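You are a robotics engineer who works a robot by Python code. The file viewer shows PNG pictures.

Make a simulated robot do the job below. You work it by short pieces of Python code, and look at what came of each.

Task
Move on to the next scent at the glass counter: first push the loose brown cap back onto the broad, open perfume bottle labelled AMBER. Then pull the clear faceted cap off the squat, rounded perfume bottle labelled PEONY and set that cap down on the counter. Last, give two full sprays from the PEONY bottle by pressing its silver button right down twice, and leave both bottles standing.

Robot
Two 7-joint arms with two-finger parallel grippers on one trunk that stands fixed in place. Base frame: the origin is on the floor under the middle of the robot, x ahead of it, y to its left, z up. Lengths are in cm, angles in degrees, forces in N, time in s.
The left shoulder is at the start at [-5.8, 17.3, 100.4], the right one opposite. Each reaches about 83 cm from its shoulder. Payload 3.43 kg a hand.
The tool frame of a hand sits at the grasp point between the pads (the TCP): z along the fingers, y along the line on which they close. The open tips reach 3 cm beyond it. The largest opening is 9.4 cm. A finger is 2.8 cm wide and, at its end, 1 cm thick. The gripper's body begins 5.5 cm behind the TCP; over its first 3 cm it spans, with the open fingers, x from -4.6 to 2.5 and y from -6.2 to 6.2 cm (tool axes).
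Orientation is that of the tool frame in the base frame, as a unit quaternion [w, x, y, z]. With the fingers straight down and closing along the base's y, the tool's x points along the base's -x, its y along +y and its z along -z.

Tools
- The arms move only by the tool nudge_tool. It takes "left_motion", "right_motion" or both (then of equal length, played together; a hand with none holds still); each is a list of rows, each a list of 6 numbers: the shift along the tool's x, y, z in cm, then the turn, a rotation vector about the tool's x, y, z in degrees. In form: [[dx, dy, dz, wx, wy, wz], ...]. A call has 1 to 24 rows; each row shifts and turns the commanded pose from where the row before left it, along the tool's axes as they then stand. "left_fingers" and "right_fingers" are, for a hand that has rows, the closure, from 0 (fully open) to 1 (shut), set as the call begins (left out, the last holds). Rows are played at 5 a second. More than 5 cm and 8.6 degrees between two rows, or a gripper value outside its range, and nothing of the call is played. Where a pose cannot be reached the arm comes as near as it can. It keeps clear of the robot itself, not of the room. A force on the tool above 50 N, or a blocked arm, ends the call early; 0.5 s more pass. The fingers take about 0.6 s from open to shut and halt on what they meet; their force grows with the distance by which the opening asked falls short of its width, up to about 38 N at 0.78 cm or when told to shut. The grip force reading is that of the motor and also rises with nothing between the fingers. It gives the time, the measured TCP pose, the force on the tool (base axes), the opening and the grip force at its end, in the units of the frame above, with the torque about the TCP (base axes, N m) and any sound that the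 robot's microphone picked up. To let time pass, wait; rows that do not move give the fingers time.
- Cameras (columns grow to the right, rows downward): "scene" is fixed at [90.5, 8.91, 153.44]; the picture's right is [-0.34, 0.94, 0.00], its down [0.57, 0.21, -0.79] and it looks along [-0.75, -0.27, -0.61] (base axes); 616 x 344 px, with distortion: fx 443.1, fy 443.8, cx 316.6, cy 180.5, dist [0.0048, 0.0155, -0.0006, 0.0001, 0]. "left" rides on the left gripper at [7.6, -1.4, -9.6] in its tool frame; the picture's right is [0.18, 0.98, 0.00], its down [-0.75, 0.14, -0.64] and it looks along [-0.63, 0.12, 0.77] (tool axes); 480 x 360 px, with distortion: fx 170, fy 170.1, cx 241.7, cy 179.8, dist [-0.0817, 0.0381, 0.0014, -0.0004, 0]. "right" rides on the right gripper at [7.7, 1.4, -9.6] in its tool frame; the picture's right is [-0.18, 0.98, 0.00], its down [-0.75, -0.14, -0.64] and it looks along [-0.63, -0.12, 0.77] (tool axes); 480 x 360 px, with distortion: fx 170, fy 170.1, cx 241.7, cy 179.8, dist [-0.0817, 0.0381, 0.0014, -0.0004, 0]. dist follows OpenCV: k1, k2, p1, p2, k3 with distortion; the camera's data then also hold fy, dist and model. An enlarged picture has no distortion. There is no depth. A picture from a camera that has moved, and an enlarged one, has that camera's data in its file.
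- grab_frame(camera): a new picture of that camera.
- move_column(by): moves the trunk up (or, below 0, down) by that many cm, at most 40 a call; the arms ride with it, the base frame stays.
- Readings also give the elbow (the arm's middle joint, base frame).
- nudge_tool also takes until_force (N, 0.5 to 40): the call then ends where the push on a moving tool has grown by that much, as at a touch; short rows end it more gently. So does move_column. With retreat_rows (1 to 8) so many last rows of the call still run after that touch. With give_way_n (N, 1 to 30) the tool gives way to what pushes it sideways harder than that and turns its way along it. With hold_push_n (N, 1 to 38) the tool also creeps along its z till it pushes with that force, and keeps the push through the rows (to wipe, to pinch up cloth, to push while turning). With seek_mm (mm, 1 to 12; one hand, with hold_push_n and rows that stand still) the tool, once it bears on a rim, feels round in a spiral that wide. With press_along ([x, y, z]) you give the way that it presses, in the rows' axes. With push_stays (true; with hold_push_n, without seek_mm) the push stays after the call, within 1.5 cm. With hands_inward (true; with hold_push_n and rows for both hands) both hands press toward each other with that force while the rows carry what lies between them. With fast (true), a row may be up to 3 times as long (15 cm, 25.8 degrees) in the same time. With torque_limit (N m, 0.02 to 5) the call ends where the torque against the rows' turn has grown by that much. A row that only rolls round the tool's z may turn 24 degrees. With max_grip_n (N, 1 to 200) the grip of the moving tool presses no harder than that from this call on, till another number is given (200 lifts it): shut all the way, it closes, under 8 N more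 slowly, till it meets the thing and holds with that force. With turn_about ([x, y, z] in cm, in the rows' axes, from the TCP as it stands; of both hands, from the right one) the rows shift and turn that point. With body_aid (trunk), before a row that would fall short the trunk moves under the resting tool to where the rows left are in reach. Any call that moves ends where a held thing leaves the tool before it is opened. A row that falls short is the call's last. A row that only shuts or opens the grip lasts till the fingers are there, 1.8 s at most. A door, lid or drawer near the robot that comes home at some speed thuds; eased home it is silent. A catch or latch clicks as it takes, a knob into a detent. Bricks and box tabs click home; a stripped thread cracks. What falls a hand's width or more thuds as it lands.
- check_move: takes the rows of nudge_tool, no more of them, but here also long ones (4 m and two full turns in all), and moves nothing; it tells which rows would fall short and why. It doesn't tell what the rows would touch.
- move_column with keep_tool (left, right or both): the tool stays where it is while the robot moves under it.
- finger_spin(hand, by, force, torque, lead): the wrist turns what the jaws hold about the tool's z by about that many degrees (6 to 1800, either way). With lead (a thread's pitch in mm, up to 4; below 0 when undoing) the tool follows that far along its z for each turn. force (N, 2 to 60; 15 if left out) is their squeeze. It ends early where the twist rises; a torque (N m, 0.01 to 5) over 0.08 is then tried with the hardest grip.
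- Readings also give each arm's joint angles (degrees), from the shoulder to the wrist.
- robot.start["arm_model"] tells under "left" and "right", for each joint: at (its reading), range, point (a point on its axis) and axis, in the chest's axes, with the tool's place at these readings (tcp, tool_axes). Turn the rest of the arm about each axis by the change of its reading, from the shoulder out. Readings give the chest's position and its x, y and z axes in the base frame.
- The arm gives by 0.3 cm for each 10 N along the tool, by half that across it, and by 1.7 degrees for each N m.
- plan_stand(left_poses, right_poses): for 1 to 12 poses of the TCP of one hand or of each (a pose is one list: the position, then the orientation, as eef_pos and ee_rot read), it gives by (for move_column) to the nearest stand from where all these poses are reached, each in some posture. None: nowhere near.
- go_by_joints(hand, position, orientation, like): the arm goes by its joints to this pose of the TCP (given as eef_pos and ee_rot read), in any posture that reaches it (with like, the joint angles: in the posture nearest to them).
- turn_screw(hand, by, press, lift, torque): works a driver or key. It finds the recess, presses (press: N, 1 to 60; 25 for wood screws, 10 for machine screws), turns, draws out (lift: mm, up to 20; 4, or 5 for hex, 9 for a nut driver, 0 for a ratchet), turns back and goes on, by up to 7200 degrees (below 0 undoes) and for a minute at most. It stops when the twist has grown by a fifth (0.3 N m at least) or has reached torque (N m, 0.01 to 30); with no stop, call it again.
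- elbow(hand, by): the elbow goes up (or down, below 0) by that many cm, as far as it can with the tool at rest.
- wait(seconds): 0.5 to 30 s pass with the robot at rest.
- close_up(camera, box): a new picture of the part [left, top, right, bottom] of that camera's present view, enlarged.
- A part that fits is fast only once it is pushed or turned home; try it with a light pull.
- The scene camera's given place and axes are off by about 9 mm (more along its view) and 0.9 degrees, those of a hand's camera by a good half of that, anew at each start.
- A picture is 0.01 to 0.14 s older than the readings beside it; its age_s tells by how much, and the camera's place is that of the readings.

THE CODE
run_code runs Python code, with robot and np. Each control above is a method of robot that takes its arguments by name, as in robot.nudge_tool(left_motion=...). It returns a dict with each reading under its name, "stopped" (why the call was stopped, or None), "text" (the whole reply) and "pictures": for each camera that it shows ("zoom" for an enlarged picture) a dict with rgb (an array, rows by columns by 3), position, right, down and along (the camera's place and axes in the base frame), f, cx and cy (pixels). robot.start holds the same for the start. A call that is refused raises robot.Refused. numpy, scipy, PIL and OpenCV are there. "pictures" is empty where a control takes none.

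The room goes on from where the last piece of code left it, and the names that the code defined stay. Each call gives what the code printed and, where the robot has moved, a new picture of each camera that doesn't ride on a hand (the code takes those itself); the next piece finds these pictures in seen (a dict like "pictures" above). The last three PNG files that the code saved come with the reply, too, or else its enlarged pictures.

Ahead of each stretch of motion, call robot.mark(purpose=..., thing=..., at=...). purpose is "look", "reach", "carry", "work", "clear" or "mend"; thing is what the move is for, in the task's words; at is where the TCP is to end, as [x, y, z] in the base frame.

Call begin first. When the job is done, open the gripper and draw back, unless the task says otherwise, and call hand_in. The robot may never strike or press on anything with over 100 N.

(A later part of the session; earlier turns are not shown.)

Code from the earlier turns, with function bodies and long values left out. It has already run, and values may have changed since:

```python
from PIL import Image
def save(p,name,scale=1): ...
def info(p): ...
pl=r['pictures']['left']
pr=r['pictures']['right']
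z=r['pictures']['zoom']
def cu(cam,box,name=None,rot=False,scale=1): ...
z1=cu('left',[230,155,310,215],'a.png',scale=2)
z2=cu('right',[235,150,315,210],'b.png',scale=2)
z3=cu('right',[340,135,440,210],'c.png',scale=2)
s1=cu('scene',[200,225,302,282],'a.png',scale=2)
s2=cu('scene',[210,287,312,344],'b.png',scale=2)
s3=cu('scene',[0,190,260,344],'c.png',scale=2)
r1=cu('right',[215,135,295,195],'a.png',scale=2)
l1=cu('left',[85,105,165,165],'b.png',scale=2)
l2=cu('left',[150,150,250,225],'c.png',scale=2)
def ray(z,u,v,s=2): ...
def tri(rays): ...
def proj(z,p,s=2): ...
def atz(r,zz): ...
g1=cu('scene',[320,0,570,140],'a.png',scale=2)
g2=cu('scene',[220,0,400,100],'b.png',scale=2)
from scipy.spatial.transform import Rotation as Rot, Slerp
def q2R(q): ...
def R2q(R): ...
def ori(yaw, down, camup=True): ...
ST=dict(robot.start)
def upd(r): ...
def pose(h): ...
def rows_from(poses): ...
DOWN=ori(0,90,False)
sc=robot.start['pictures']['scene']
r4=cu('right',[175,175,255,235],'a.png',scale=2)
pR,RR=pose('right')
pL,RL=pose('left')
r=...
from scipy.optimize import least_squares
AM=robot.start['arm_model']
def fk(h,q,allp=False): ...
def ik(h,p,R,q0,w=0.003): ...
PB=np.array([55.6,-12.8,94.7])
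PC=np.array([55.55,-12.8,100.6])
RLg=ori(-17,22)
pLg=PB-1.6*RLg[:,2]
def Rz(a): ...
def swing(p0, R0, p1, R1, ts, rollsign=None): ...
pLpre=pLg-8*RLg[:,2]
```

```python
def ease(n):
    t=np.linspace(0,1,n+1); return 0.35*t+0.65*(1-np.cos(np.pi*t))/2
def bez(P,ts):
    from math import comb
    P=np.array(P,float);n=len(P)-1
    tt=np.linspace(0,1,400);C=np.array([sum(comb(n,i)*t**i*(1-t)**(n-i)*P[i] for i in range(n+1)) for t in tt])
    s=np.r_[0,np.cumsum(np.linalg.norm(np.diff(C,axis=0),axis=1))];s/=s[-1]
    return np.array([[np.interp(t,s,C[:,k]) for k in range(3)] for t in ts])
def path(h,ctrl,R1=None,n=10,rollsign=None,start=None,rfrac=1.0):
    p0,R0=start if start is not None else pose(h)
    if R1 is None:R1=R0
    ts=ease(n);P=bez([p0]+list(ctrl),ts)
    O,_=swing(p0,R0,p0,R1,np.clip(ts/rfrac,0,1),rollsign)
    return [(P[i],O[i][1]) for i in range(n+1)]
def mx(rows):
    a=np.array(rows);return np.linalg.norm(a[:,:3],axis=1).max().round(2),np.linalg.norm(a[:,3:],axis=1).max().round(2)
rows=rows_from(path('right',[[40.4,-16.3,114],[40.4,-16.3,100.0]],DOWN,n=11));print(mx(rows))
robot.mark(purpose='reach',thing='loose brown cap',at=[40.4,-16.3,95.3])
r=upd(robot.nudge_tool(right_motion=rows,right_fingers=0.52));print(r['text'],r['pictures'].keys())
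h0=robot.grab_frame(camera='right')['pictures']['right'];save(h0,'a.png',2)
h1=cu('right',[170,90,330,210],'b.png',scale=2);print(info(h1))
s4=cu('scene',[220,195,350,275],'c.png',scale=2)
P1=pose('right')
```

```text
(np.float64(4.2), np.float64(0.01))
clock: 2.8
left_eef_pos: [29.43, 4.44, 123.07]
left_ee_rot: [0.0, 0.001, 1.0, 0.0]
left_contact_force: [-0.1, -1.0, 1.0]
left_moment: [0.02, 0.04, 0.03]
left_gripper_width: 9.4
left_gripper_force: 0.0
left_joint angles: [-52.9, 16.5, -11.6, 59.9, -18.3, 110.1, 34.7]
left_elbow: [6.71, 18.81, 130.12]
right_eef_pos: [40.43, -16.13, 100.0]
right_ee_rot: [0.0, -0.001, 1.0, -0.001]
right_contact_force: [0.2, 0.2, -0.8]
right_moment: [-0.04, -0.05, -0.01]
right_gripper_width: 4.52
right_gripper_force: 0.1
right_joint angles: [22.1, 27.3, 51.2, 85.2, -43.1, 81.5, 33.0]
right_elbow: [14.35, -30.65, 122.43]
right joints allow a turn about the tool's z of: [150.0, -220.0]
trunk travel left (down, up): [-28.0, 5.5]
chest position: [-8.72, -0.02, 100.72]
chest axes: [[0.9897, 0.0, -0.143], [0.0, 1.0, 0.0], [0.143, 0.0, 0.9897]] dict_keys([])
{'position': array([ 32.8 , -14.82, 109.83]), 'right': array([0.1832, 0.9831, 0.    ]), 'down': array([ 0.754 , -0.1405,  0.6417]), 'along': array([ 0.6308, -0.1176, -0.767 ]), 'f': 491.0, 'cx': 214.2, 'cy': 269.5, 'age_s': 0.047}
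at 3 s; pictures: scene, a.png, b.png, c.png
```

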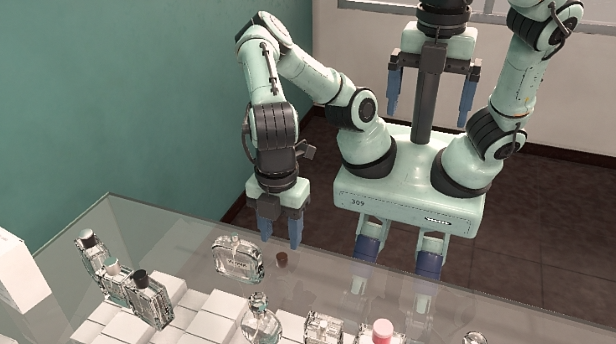

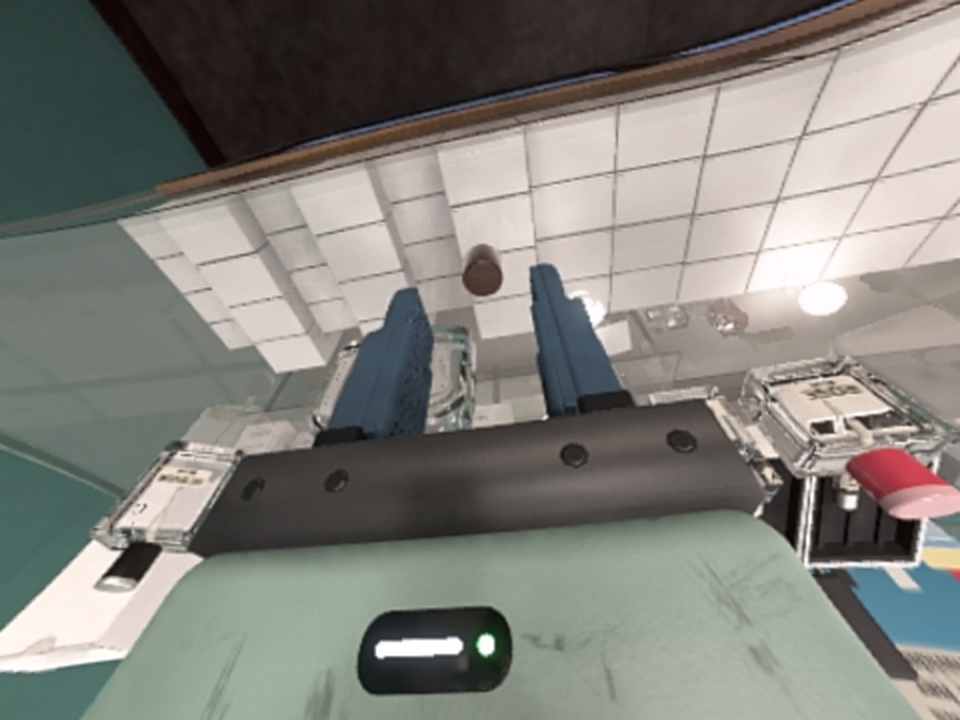

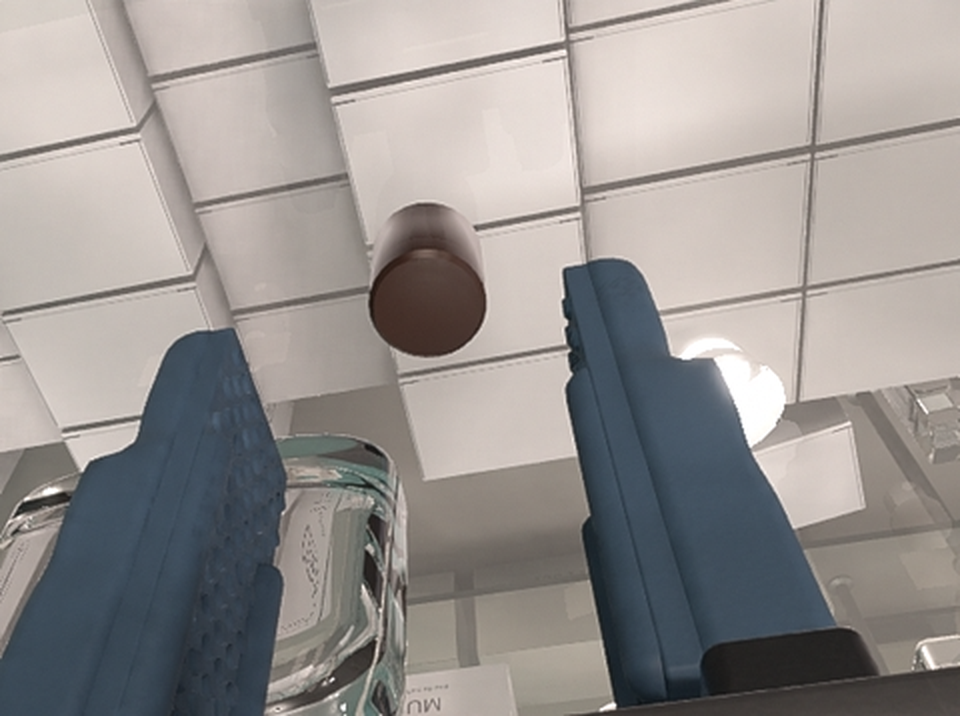

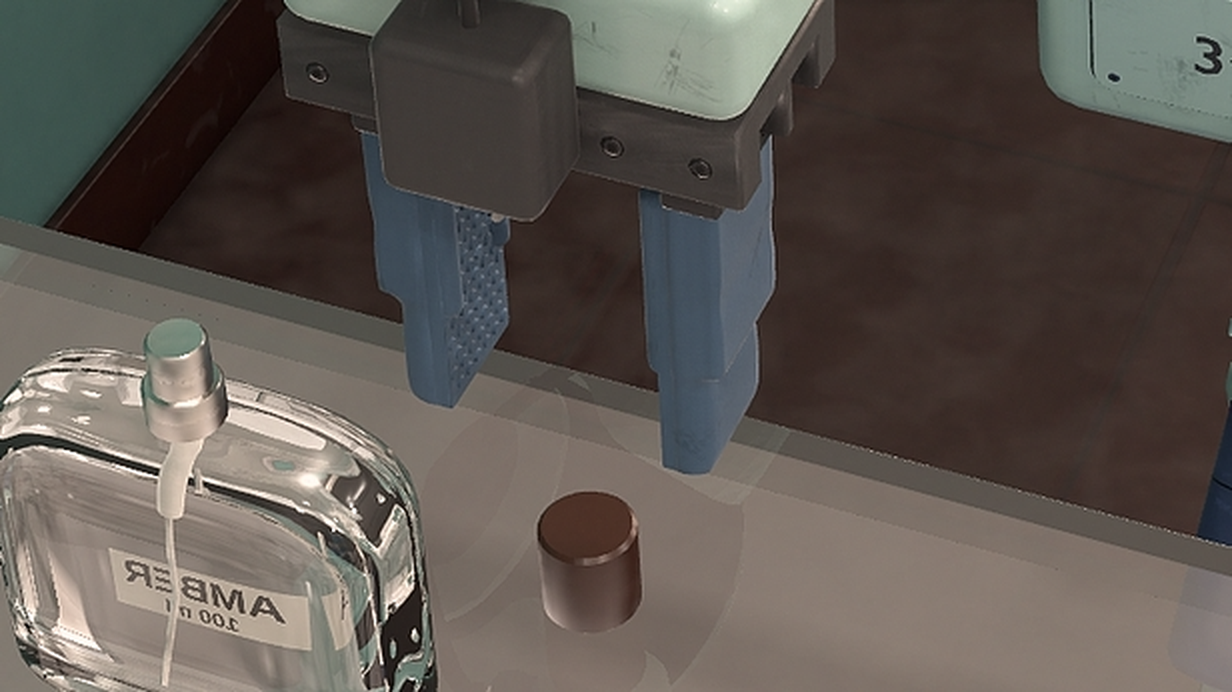

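```python
l0=robot.grab_frame(camera='left')['pictures']['left'];save(l0,'a.png',2)
l3=cu('left',[85,95,175,165],'b.png',scale=2)
s5=cu('scene',[225,120,375,204],'c.png',scale=2)
p,R=P1
for nm,z_ in (('h1',h1),('s4',s4),('l3',l3)):
    print(nm,[ (sx,sy,proj(z_,p+R@np.array([1.4*sx,2.26*sy,3])).round(0)) for sx in (1,-1) for sy in (1,-1)])
```

```text
h1 [(1, 1, array([577., 275.])), (1, -1, array([264., 330.])), (-1, 1, array([593., 440.])), (-1, -1, array([315., 483.]))]
s4 [(1, 1, array([703., 393.])), (1, -1, array([502., 341.])), (-1, 1, array([651., 488.])), (-1, -1, array([445., 432.]))]
l3 [(1, 1, array([706., 296.])), (1, -1, array([488., 259.])), (-1, 1, array([725., 414.])), (-1, -1, array([518., 380.]))]
at 3 s; pictures: a.png, b.png, c.png
```

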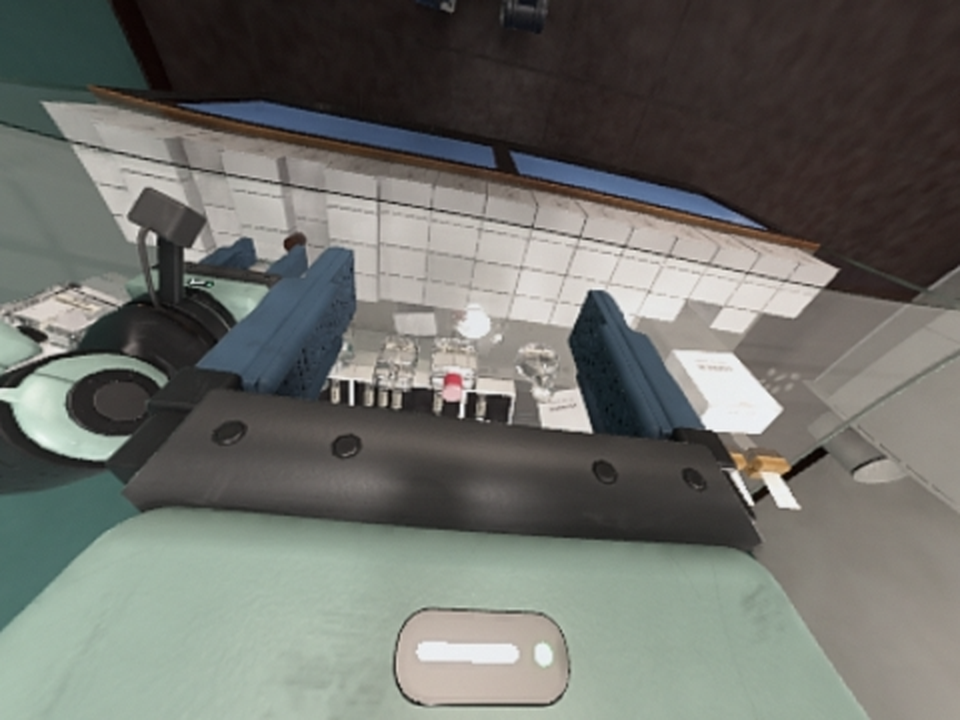

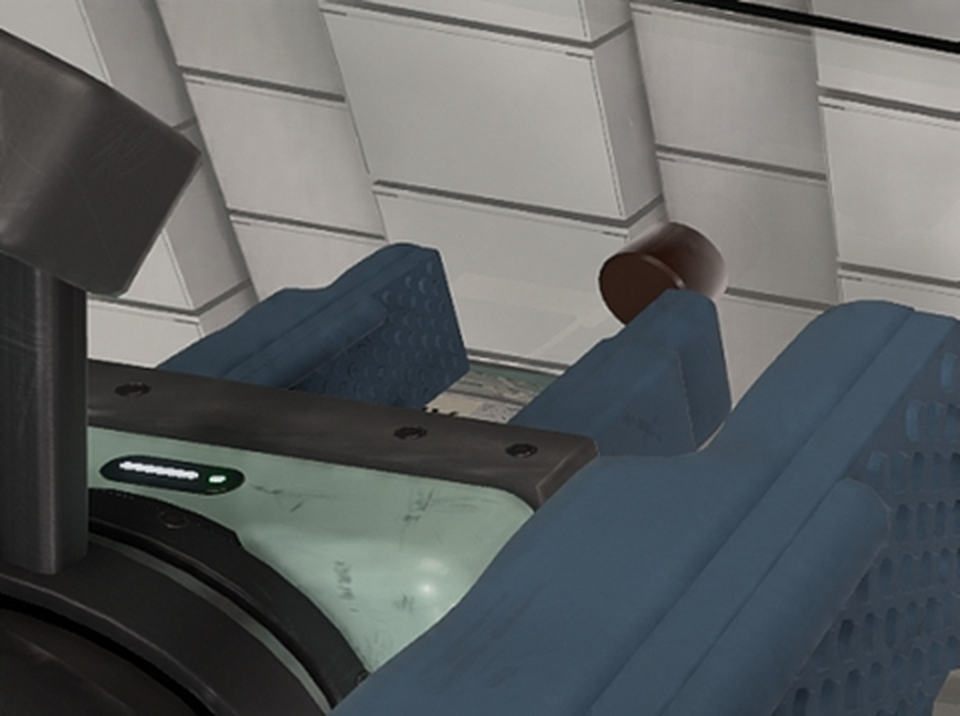

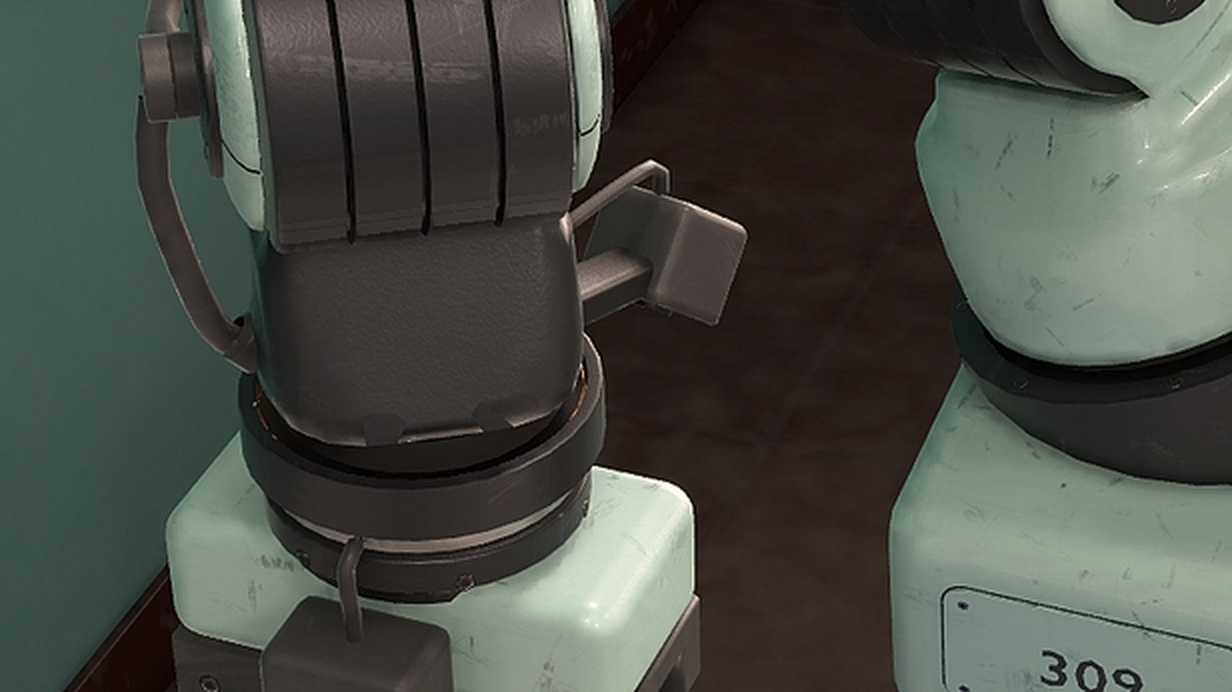

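```python
import cv2
def norm_uv(z,u,v,s=2):
    u=(u+0.5)/s-0.5; v=(v+0.5)/s-0.5
    if 'dist' in z:
        K=np.array([[z['f'],0,z['cx']],[0,z['fy'],z['cy']],[0,0,1]])
        return cv2.undistortPoints(np.array([[[u,v]]],float),K,np.array(z['dist'])).ravel()
    return np.array([(u-z['cx'])/z['f'],(v-z['cy'])/z['f']])
def camR(z):
    M=np.column_stack([z['right'],z['down'],z['along']]);U,_,V=np.linalg.svd(M);return U@V
CAL={'scene':np.zeros(6),'left':np.zeros(6),'right':np.zeros(6)}
def campose(c,z,cal=None):
    k=(cal or CAL)[c];R=camR(z);return np.array(z['position'])+R@k[:3],R@Rot.from_rotvec(np.radians(k[3:])).as_matrix()
L0=(np.array(robot.start['left_eef_pos']),q2R(robot.start['left_ee_rot']));R0=(np.array(robot.start['right_eef_pos']),q2R(robot.start['right_ee_rot']))
OBS=[]
def scr(c,z,T,sx,d):
    for k,uv in d.items(): OBS.append((c,z,uv,('scr',T,sx,k),1.5))
def tip(c,z,T,w,d):
    for k,uv in d.items(): OBS.append((c,z,uv,('tip',T,w,k),4 if 'dist' not in z else 2.5))
def wp(c,z,uv,name,sig=2): OBS.append((c,z,uv,('w',name),sig))
scr('right',pr,R0,1,{-2:(253,489),-1:(336,481),1:(574,455),2:(682,440)})
scr('left',pl,L0,1,{-2:(230,433),-1:(346,446),1:(604,472),2:(694,479)})
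scr('scene',g1,L0,-1,{-2:(416,297),-1:(480,306),1:(637,327),2:(705,337)})
scr('scene',g2,R0,-1,{-2:(329,12),1:(571,38),2:(644,46)})
scr('scene',s4,P1,-1,{-2:(317,72),1:(611,147),2:(700,169)})
scr('left',l3,P1,1,{-1:(132,390),1:(410,433),2:(521,450)})
tip('scene',g1,L0,9.4,{(-1,-1):(361,571),(-1,1):(677,624)})
tip('scene',g2,R0,9.4,{(-1,-1):(342,380),(1,-1):(386,344),(-1,1):(694,431)})
tip('scene',s4,P1,4.52,{(-1,-1):(451,407),(1,-1):(508,325),(-1,1):(663,466)})
tip('left',l3,P1,4.52,{(1,-1):(437,251),(-1,-1):(469,369)})
tip('right',h1,P1,4.52,{(1,-1):(232,328),(-1,-1):(285,474),(1,1):(563,268)})
tip('right',pr,R0,9.4,{(1,-1):(361,299),(-1,-1):(383,350),(1,1):(591,257)})
tip('left',pl,L0,9.4,{(1,-1):(353,252),(1,1):(589,291),(-1,1):(569,338)})
tip('left',z1,L0,9.4,{(-1,1):(641,183)})
for c,z_,uv in (('scene',s1,(988,373)),('right',r1,(582,182)),('left',l1,(728,228)),('right',h1,(428,303))): wp(c,z_,uv,'cap')
for c,z_,uv in (('scene',s1,(413,111)),('right',r1,(385,585)),('left',l1,(254,589))): wp(c,z_,uv,'amber')
wp('scene',s2,(585,175),'pcap',8);wp('right',z2,(560,610),'pcap',6)
wp('scene',s2,(622,495),'pbody',12);wp('right',z2,(523,458),'pbody',6)
wp('left',z1,(493,485),'jcap',6);wp('right',z3,(440,410),'jcap',6)
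wp('left',z1,(492,435),'jnoz',6);wp('right',z3,(428,384),'jnoz',6)
wp('left',z1,(399,279),'jl',3);wp('right',z3,(275,293),'jl',3)
wp('scene',z,(736.5,586.5),'lily',3);wp('left',l2,(453,387),'lily',3);wp('right',h0,(849,504),'lily',2)
wp('scene',z,(1042.5,602.5),'rose',3);wp('left',l2,(733,445),'rose',3);wp('right',h0,(925,502),'rose',3)
wp('right',r1,(292,387),'al',3);wp('left',l1,(308,351),'al',3)
wp('right',r1,(441,367),'ar',3);wp('left',l1,(518,383),'ar',3)
wp('scene',s3,(521,323),'ocean',3);wp('right',r4,(366,447),'ocean',3)
def bundle():
    names=sorted({o[3][1] for o in OBS if o[3][0]=='w'})
    W0=[]
    for n in names:
        rs=[]
        for c,z_,uv,k,s in OBS:
            if k[0]=='w' and k[1]==n:
                o,R=campose(c,z_);d=R@np.r_[norm_uv(z_,*uv),1];rs.append((o,d/np.linalg.norm(d)))
        W0.append(tri(rs)[0])
    pre=[(c,np.array(z_['position']),camR(z_),z_['f'],norm_uv(z_,*uv),k,s) for c,z_,uv,k,s in OBS]
    g0=np.array([2.4,2.2,4.1,-7,1.25,3.0,0.0]);gs=np.array([.3,.5,.5,1,.15,.05,.04])
    def f(x):
        cal={'scene':x[0:6],'left':x[6:12],'right':x[12:18]};g=x[18:25];W=x[25:].reshape(-1,3)
        dR={c:Rot.from_rotvec(np.radians(k[3:])).as_matrix() for c,k in cal.items()}
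        res=[]
        for c,o,R,ff,n,k,s in pre:
            if k[0]=='w':P=W[names.index(k[1])]
            elif k[0]=='scr':P=k[1][0]+k[1][1]@np.array([k[2]*g[0],np.sign(k[3])*g[abs(k[3])],g[3]])
            else:P=k[1][0]+k[1][1]@np.array([k[3][0]*g[4],k[3][1]*(k[2]/2+g[6]),g[5]])
            d=(R@dR[c]).T@(P-o-R@cal[c][:3])
            sig=np.hypot(s/2/ff,0.03/d[2])
            res+=list((d[:2]/d[2]-n)/sig)
        return np.r_[res,x[0:6]/[.5,.5,.9,.6,.6,.6],x[6:12]/.33,x[12:18]/.33,(g-g0)/gs]
    s=least_squares(f,np.r_[CAL['scene'],CAL['left'],CAL['right'],g0,np.ravel(W0)],loss='soft_l1',f_scale=1.5)
    x=s.x;CAL.update(scene=x[0:6],left=x[6:12],right=x[12:18])
    sd=np.sqrt(np.diag(np.linalg.inv(s.jac.T@s.jac)))
    print({k:v.round(2) for k,v in CAL.items()},x[18:25].round(2))
    e=np.linalg.norm(s.fun[:2*len(OBS)].reshape(-1,2),axis=1);print('rms',np.sqrt((e**2).mean()).round(2),[(i,OBS[i][0],OBS[i][2],e[i].round(1)) for i in np.argsort(-e)[:5]])
    W=dict(zip(names,x[25:].reshape(-1,3)))
    for i,n in enumerate(names):print(n,W[n].round(2),sd[25+3*i:28+3*i].round(2))
    return W
W=bundle()
def cray(c,z,u,v,s=2):
    o,R=campose(c,z);d=R@np.r_[norm_uv(z,u,v,s),1];return o,d/np.linalg.norm(d)
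def cproj(c,z,P,s=2):
    o,R=campose(c,z);d=(np.atleast_2d(P)-o)@R
    return (np.c_[z['cx']+z['f']*d[:,0]/d[:,2],z['cy']+z['f']*d[:,1]/d[:,2]]+0.5)*s-0.5
def circ(p,r,R=np.eye(3),n=48):
    t=np.linspace(0,2*np.pi,n);return np.array(p)+np.c_[r*np.cos(t),r*np.sin(t),0*t]@R.T
def overlay(c,z,curves,name,s=2,gain=1):
    im=cv2.resize(np.asarray(z['rgb']).astype(np.uint8),None,fx=s,fy=s,interpolation=cv2.INTER_CUBIC)
    if gain!=1: im=(255*(im/255.)**(1/gain)).astype(np.uint8)
    for C in curves:
        for q in cproj(c,z,C,s): cv2.circle(im,(int(round(q[0])),int(round(q[1]))),1,(0,255,0),-1)
    Image.fromarray(im).save(name)
cv_=[circ(W['cap'],1.06),circ(W['cap']-[0,0,2.2],1.06),circ(W['amber'],.6),circ(W['amber']-[0,0,1.3],.8),circ(W['amber']-[0,0,2.1],.8)]
overlay('scene',s1,cv_,'a.png');overlay('right',h1,cv_,'b.png');overlay('left',l1,cv_,'c.png')
```

```text
{'scene': array([ 0.98,  0.7 , -0.61,  0.3 , -0.83, -0.22]), 'left': array([0.61, 0.27, 0.46, 0.15, 0.06, 0.27]), 'right': array([ 0.14, -0.02,  0.25, -0.35,  0.34,  0.52])} [ 2.35  2.17  3.94 -6.35  1.32  2.99  0.07]
rms 6.65 [(np.int64(60), 'right', (849, 504), np.float64(55.1)), (np.int64(59), 'left', (453, 387), np.float64(5.3)), (np.int64(31), 'right', (232, 328), np.float64(1.9)), (np.int64(35), 'right', (383, 350), np.float64(1.7)), (np.int64(10), 'scene', (637, 327), np.float64(1.6))]
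al [ 44.17 -23.84  95.69] [0.13 0.12 0.2 ]
amber [ 45.94 -21.97 101.59] [0.04 0.05 0.08]
ar [ 44.43 -20.07  95.32] [0.13 0.11 0.21]
cap [ 40.94 -16.    93.61] [0.04 0.04 0.08]
jcap [ 52.49  17.44 100.57] [0.48 0.32 0.48]
jl [51.44 15.53 95.01] [0.29 0.17 0.35]
jnoz [51.72 17.26 99.9 ] [0.46 0.31 0.48]
lily [55.68 -2.48 99.77] [0.16 0.09 0.19]
ocean [ 57.21 -38.23 100.19] [0.1  0.13 0.14]
pbody [ 56.33 -12.4   94.48] [0.15 0.13 0.2 ]
pcap [ 56.1  -12.46 100.57] [0.12 0.11 0.16]
rose [ 54.44   5.49 101.17] [0.1  0.07 0.11]
at 3 s; pictures: a.png, b.png, c.png
```

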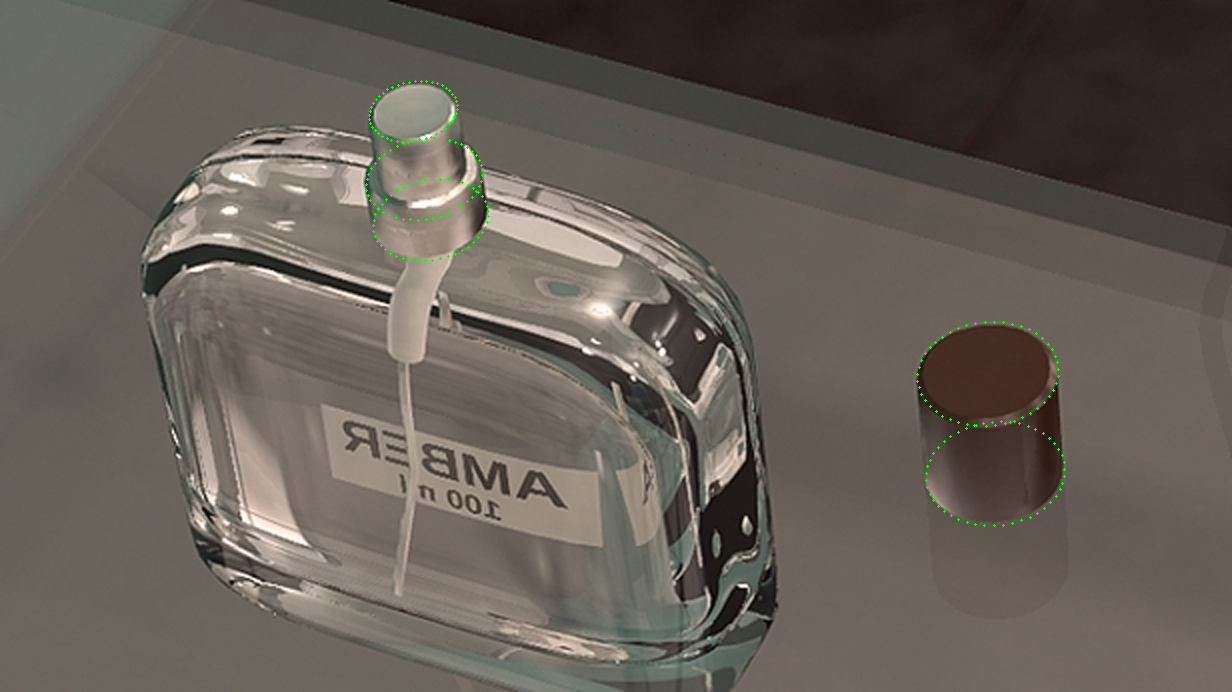

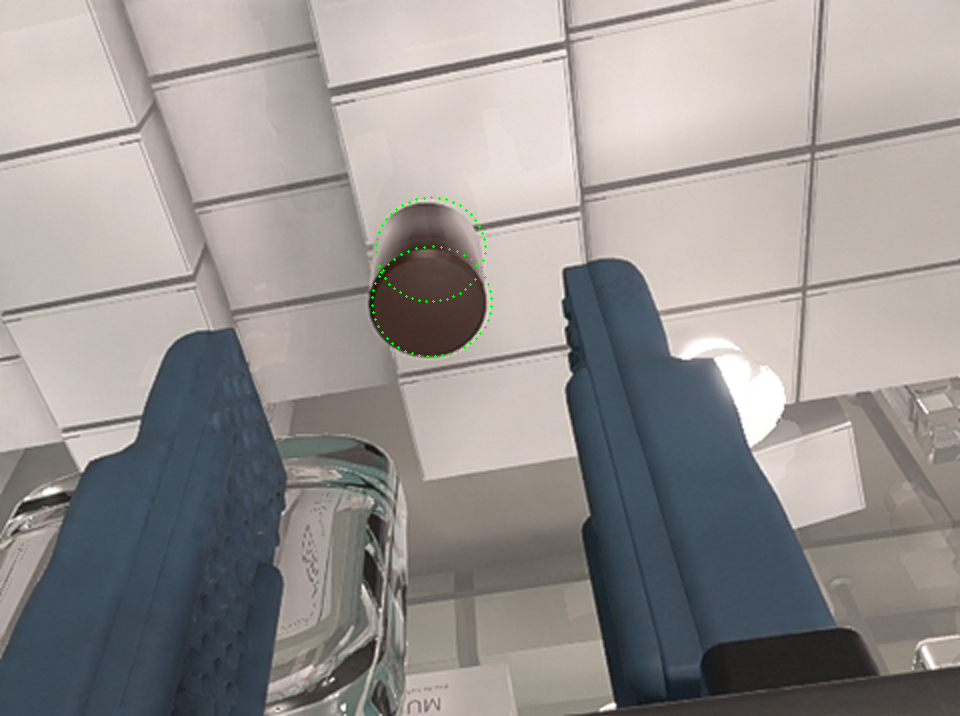

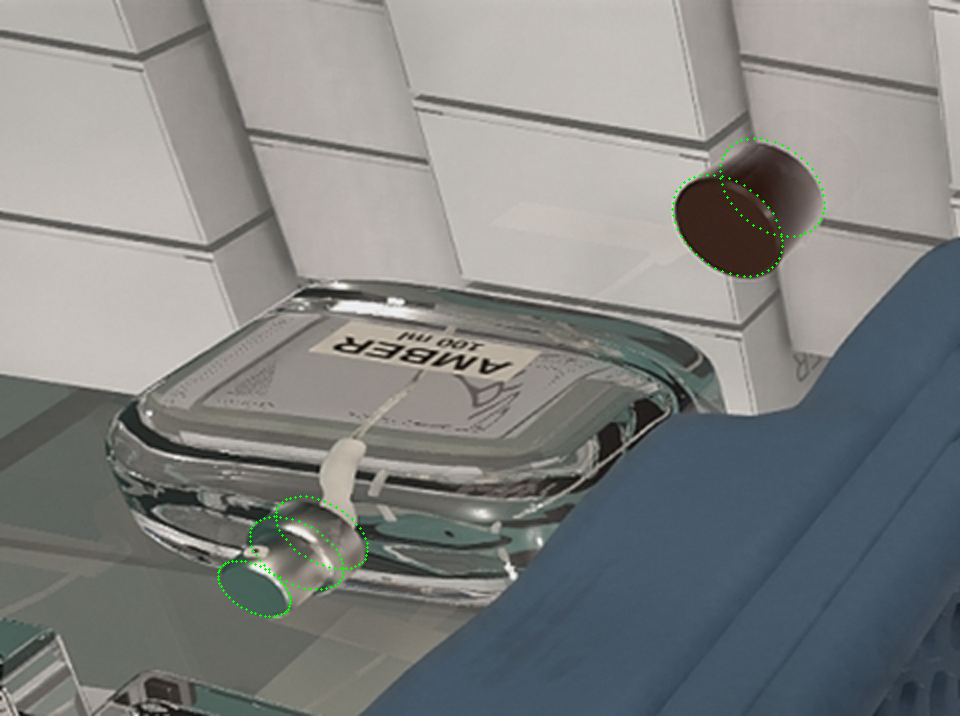

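```python
OBS.pop(60)
W=bundle()
cv_=[circ(W['cap'],1.05),circ(W['cap']-[0,0,2.1],1.05),circ(W['amber'],.58),circ(W['amber']-[0,0,1.15],.8),circ(W['amber']-[0,0,2.0],.8)]
overlay('scene',s1,cv_,'a.png');overlay('right',h1,cv_,'b.png')
```

```text
{'scene': array([ 0.85,  0.71, -0.66,  0.31, -0.73, -0.21]), 'left': array([0.61, 0.28, 0.44, 0.18, 0.07, 0.25]), 'right': array([ 0.14, -0.03,  0.21, -0.36,  0.35,  0.49])} [ 2.37  2.17  3.94 -6.38  1.32  2.99  0.08]
rms 0.71 [(np.int64(31), 'right', (232, 328), np.float64(2.0)), (np.int64(35), 'right', (383, 350), np.float64(1.7)), (np.int64(32), 'right', (285, 474), np.float64(1.6)), (np.int64(10), 'scene', (637, 327), np.float64(1.6)), (np.int64(44), 'right', (428, 303), np.float64(1.3))]
al [ 44.14 -23.83  95.72] [0.13 0.12 0.2 ]
amber [ 45.94 -21.97 101.59] [0.04 0.05 0.08]
ar [ 44.41 -20.06  95.35] [0.13 0.11 0.21]
cap [ 40.93 -16.01  93.61] [0.04 0.04 0.08]
jcap [ 52.41  17.42 100.62] [0.47 0.32 0.48]
jl [51.37 15.52 95.07] [0.29 0.17 0.35]
jnoz [51.64 17.23 99.95] [0.46 0.31 0.48]
lily [55.51 -2.64 99.26] [0.09 0.07 0.12]
ocean [ 57.21 -38.23 100.21] [0.1  0.13 0.14]
pbody [ 56.35 -12.4   94.48] [0.15 0.13 0.2 ]
pcap [ 56.12 -12.47 100.58] [0.12 0.11 0.16]
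rose [ 54.45   5.5  101.16] [0.1  0.07 0.11]
at 3 s; pictures: a.png, b.png
```

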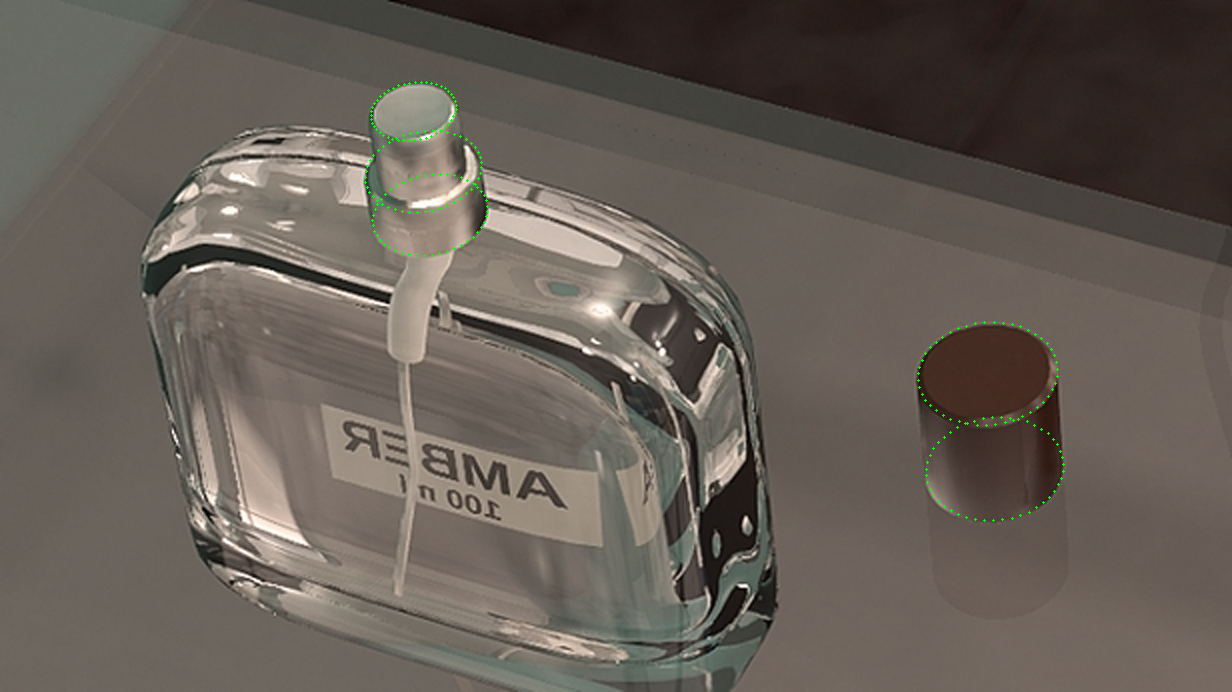

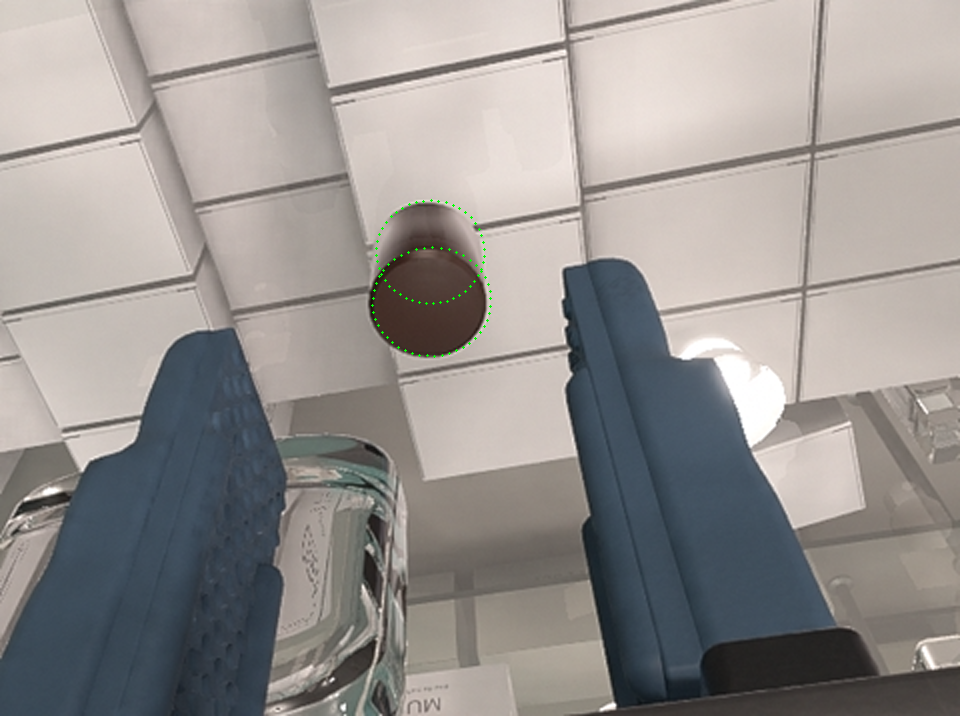

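```python
print(fk('right',ST['right_joint angles'])[0])
CMD={'right':(np.array([40.42,-16.19,100.0]),DOWN),'left':(np.array([29.43,4.4,123.08]),DOWN)}
def go(h,ctrl,R1=None,n=6,fingers=None,rollsign=None,rfrac=1.0,**kw):
    P=path(h,ctrl,R1,n,rollsign,start=CMD[h],rfrac=rfrac);rows=rows_from(P)
    a={h+'_motion':rows}
    if fingers is not None:a[h+'_fingers']=fingers
    r=upd(robot.nudge_tool(**a,**kw));CMD[h]=P[-1] if not r['stopped'] else (pose(h)[0],P[-1][1])
    rep(r,h);return r
def rep(r,h):
    print('t',r['clock'],'stop',r['stopped'],'cmd',CMD[h][0].round(2),'pos',r[h+'_eef_pos'],r[h+'_ee_rot'],'F',r[h+'_contact_force'],'M',r[h+'_moment'],'w',r[h+'_gripper_width'],r[h+'_gripper_force'])
    for l in r['text'].split('\n'):
        if not l.startswith(('clock','left_','right_','trunk travel','chest','right joints allow','left joints allow')):print('   ',l)
def grip(h,c,n=1,**kw):
    r=upd(robot.nudge_tool(**{h+'_motion':[[0]*6]*n,h+'_fingers':c},**kw));rep(r,h);return r
robot.mark(purpose='reach',thing='loose brown cap',at=[40.93,-16.03,95.1])
r=go('right',[[40.93,-16.03,98],[40.93,-16.03,95.1]],n=5)
if not r['stopped']: r=grip('right',1.0)
h2=cu('right',[190,110,290,185],'a.png',scale=2)
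s6=cu('scene',[230,225,332,282],'b.png',scale=2)
P2=pose('right')
```

```text
[ 40.47628843 -16.1501218   99.95370404]
t 4.3 stop None cmd [ 40.93 -16.03  95.1 ] pos [40.97, -15.97, 95.08] [0.0, -0.001, 1.0, 0.0] F [0.5, -0.1, 0.0] M [0.02, -0.02, 0.0] w 4.52 0.0
t 5.0 stop None cmd [ 40.93 -16.03  95.1 ] pos [40.97, -16.0, 95.22] [0.0, -0.001, 1.0, 0.0] F [0.1, 0.1, 1.0] M [0.0, -0.04, -0.01] w 2.0 37.8
at 5 s; pictures: scene, a.png, b.png
```

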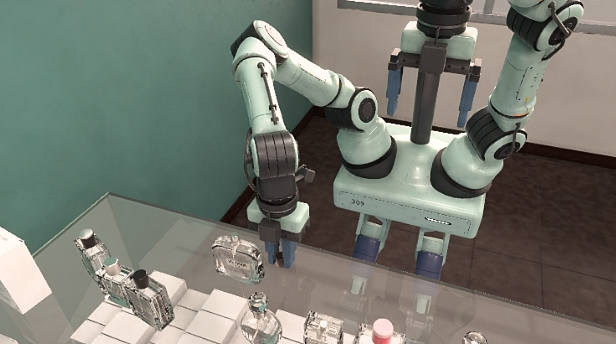

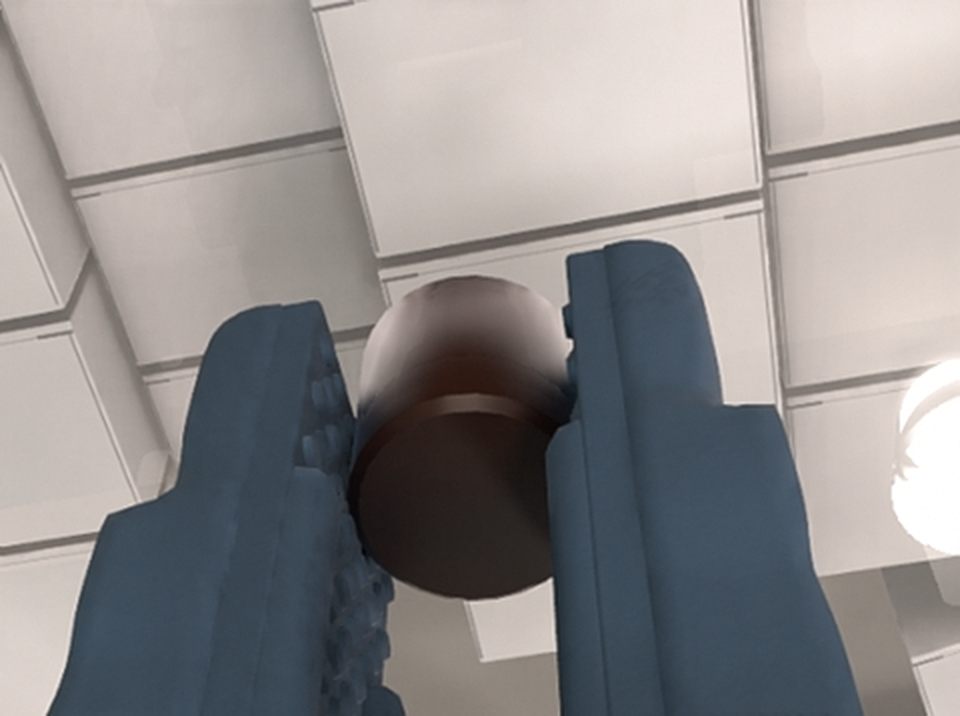

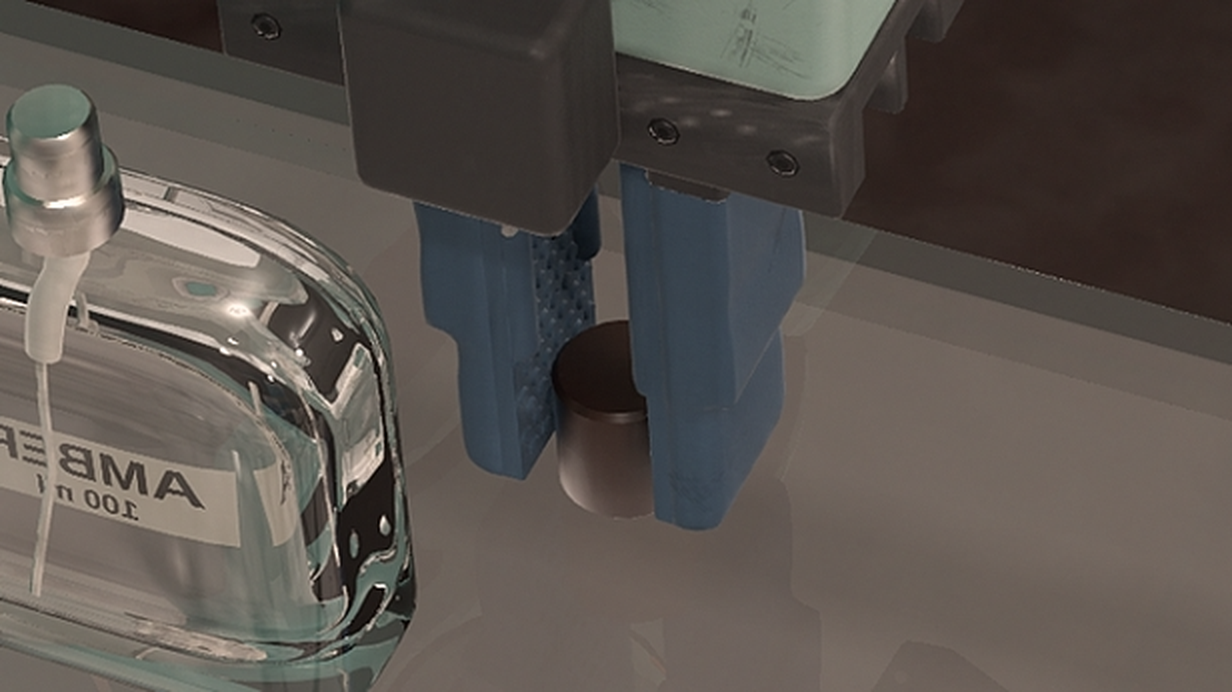

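```python
ctrl=[[40.9,-16.0,108],[43.5,-19,111],[45.94,-21.98,107]]
print(np.array([p for p,_ in path('right',ctrl,None,10,start=CMD['right'])]).round(1))
robot.mark(purpose='carry',thing='loose brown cap',at=[45.94,-21.98,107])
r=go('right',ctrl,n=10)
P3=pose('right')
h3=cu('right',[190,105,290,180],'a.png',scale=2)
s7=cu('scene',[185,200,287,257],'b.png',scale=2)
l4=cu('left',[60,125,140,185],'c.png',scale=2)
```

```text
[[ 40.9 -16.   95.1]
 [ 40.9 -16.   96.1]
 [ 41.  -16.1  97.6]
 [ 41.  -16.2  99.6]
 [ 41.2 -16.4 102. ]
 [ 41.6 -16.8 104.5]
 [ 42.3 -17.6 106.9]
 [ 43.4 -18.9 108.5]
 [ 44.7 -20.4 108.4]
 [ 45.5 -21.4 107.7]
 [ 45.9 -22.  107. ]]
t 7.4 stop None cmd [ 45.94 -21.98 107.  ] pos [45.89, -22.11, 107.12] [-0.001, -0.001, 1.0, 0.0] F [0.3, 0.2, -0.2] M [-0.03, -0.02, 0.0] w 2.0 38.3
at 7 s; pictures: scene, a.png, b.png, c.png
```

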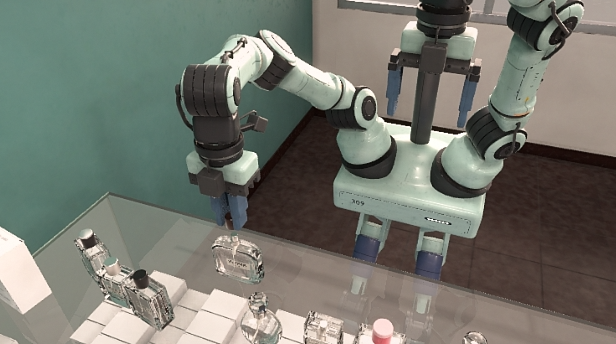

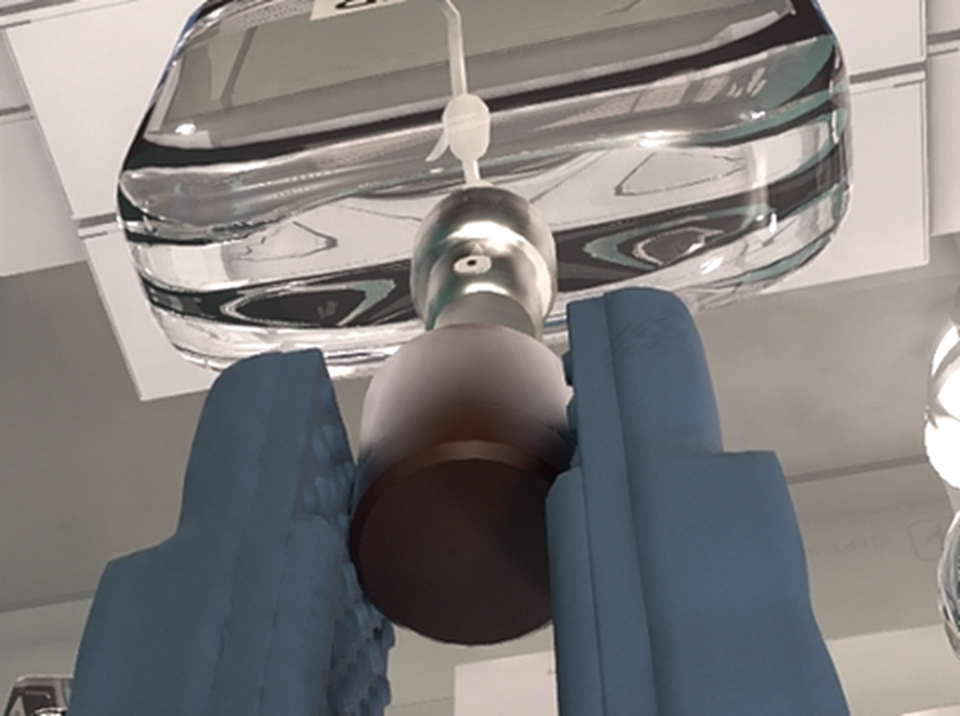

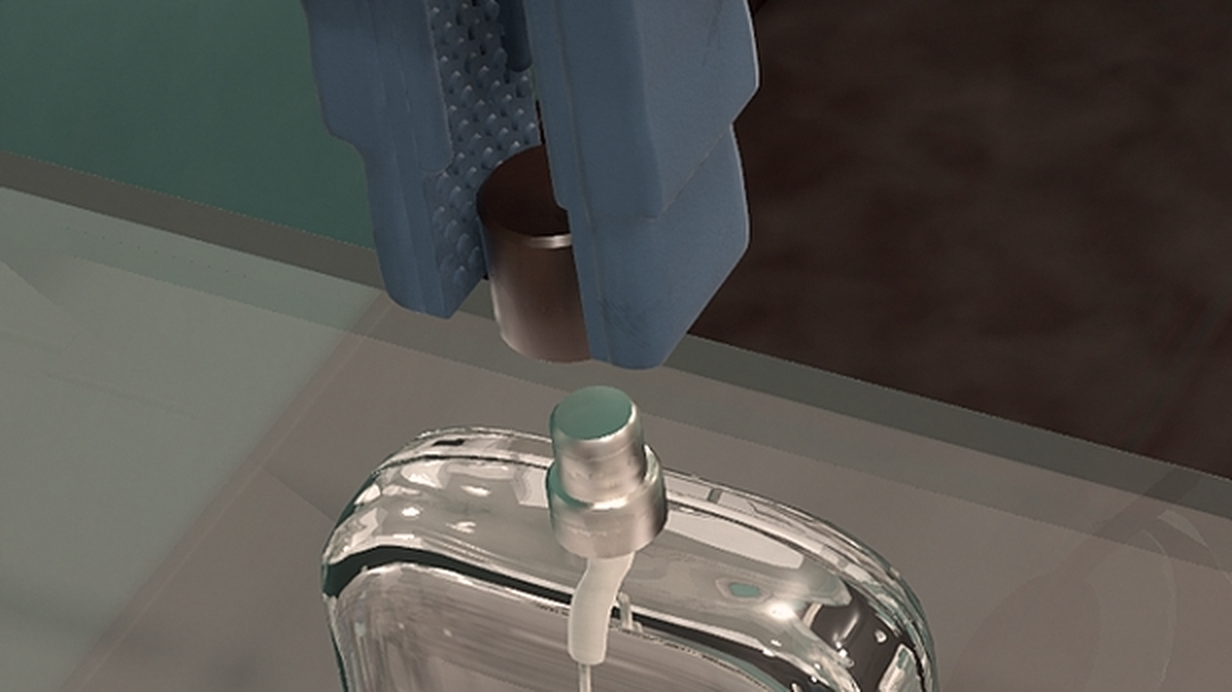

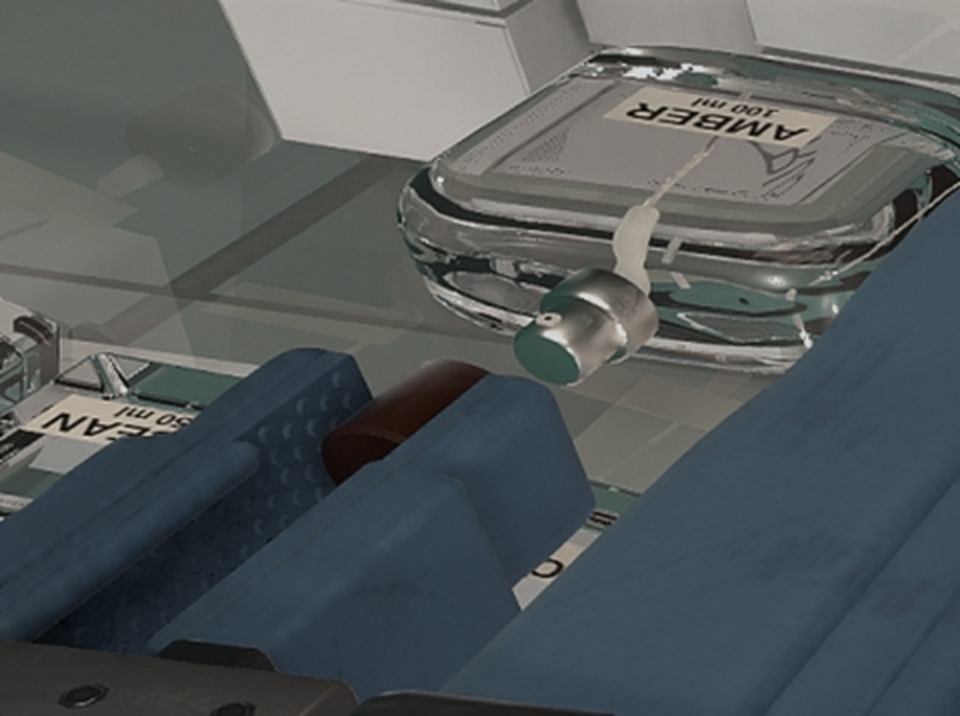

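```python
def fitcirc(obs,x0,free):
    # obs: (cam,pic,dz,r,points); returns centre
    def f(x):
        c=np.array(x0,float);c[free]=x;res=[]
        for cam,z_,dz,rr,pts in obs:
            for u,v in pts:
                o,d=cray(cam,z_,u,v);P=o+d*(c[2]+dz-o[2])/d[2];res.append(np.linalg.norm(P[:2]-c[:2])-rr)
        return np.array(res)
    s=least_squares(f,np.array(x0,float)[free]);c=np.array(x0,float);c[free]=s.x;return c.round(3),np.abs(s.fun).max().round(3)
capo=[('right',h3,0,1.05,[(476,324),(420,335),(385,365),(530,334),(560,357)]),
      ('right',h3,2.05,1.05,[(470,441),(400,459),(351,530),(540,458)]),('right',h3,2.15,0.96,[(475,643),(410,626),(530,635)]),
      ('scene',s7,0,1.05,[(560,361),(520,352),(500,333)]),('scene',s7,2.05,1.05,[(477,200),(500,236),(550,247),(495,167)]),
      ('left',l4,0,1.05,[(445,361),(470,364)]),('left',l4,2.05,1.05,[(324,450),(350,425),(400,438)])]
print(fitcirc(capo,[45.9,-22.1,103.5],[0,1,2]))
for s_ in (capo[:3],capo[3:5],capo[5:]):print(fitcirc(s_,[45.9,-22.1,103.5],[0,1]))
ambo=[('right',h3,0,.58,[(485,292),(450,303),(520,306)]),('right',h3,-1.17,.8,[(411,275),(557,278)]),('right',h3,-2.0,.8,[(483,186),(440,201),(525,202)]),
('scene',s7,0,.58,[(552,414),(637,411),(597,386),(592,439)]),('left',l4,0,.58,[(514,345),(580,370),(535,325),(560,384)])]
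print(fitcirc(ambo,W['amber'],[0,1,2]))
for s_ in (ambo[:3],ambo[3:4],ambo[4:]):print(fitcirc(s_,W['amber'],[0,1]))
cb=fitcirc(capo,[45.9,-22.1,103.5],[0,1,2])[0];ab=fitcirc(ambo,W['amber'],[0,1,2])[0]
cv_=[circ(cb,1.05),circ(cb+[0,0,2.05],1.05),circ(ab,.58),circ(ab-[0,0,1.17],.8),circ(ab-[0,0,2.0],.8)]
overlay('scene',s7,cv_,'a.png');overlay('right',h3,cv_,'b.png');overlay('left',l4,cv_,'c.png')
```

```text
(array([ 45.893, -22.016, 103.52 ]), np.float64(0.107))
(array([ 45.887, -21.996, 103.5  ]), np.float64(0.037))
(array([ 45.882, -22.06 , 103.5  ]), np.float64(0.022))
(array([ 45.937, -22.054, 103.5  ]), np.float64(0.074))
(array([ 45.956, -21.951, 101.611]), np.float64(0.153))
(array([ 46.013, -21.938, 101.594]), np.float64(0.047))
(array([ 45.928, -21.971, 101.594]), np.float64(0.055))
(array([ 45.871, -21.939, 101.594]), np.float64(0.065))
at 7 s; pictures: a.png, b.png, c.png
```

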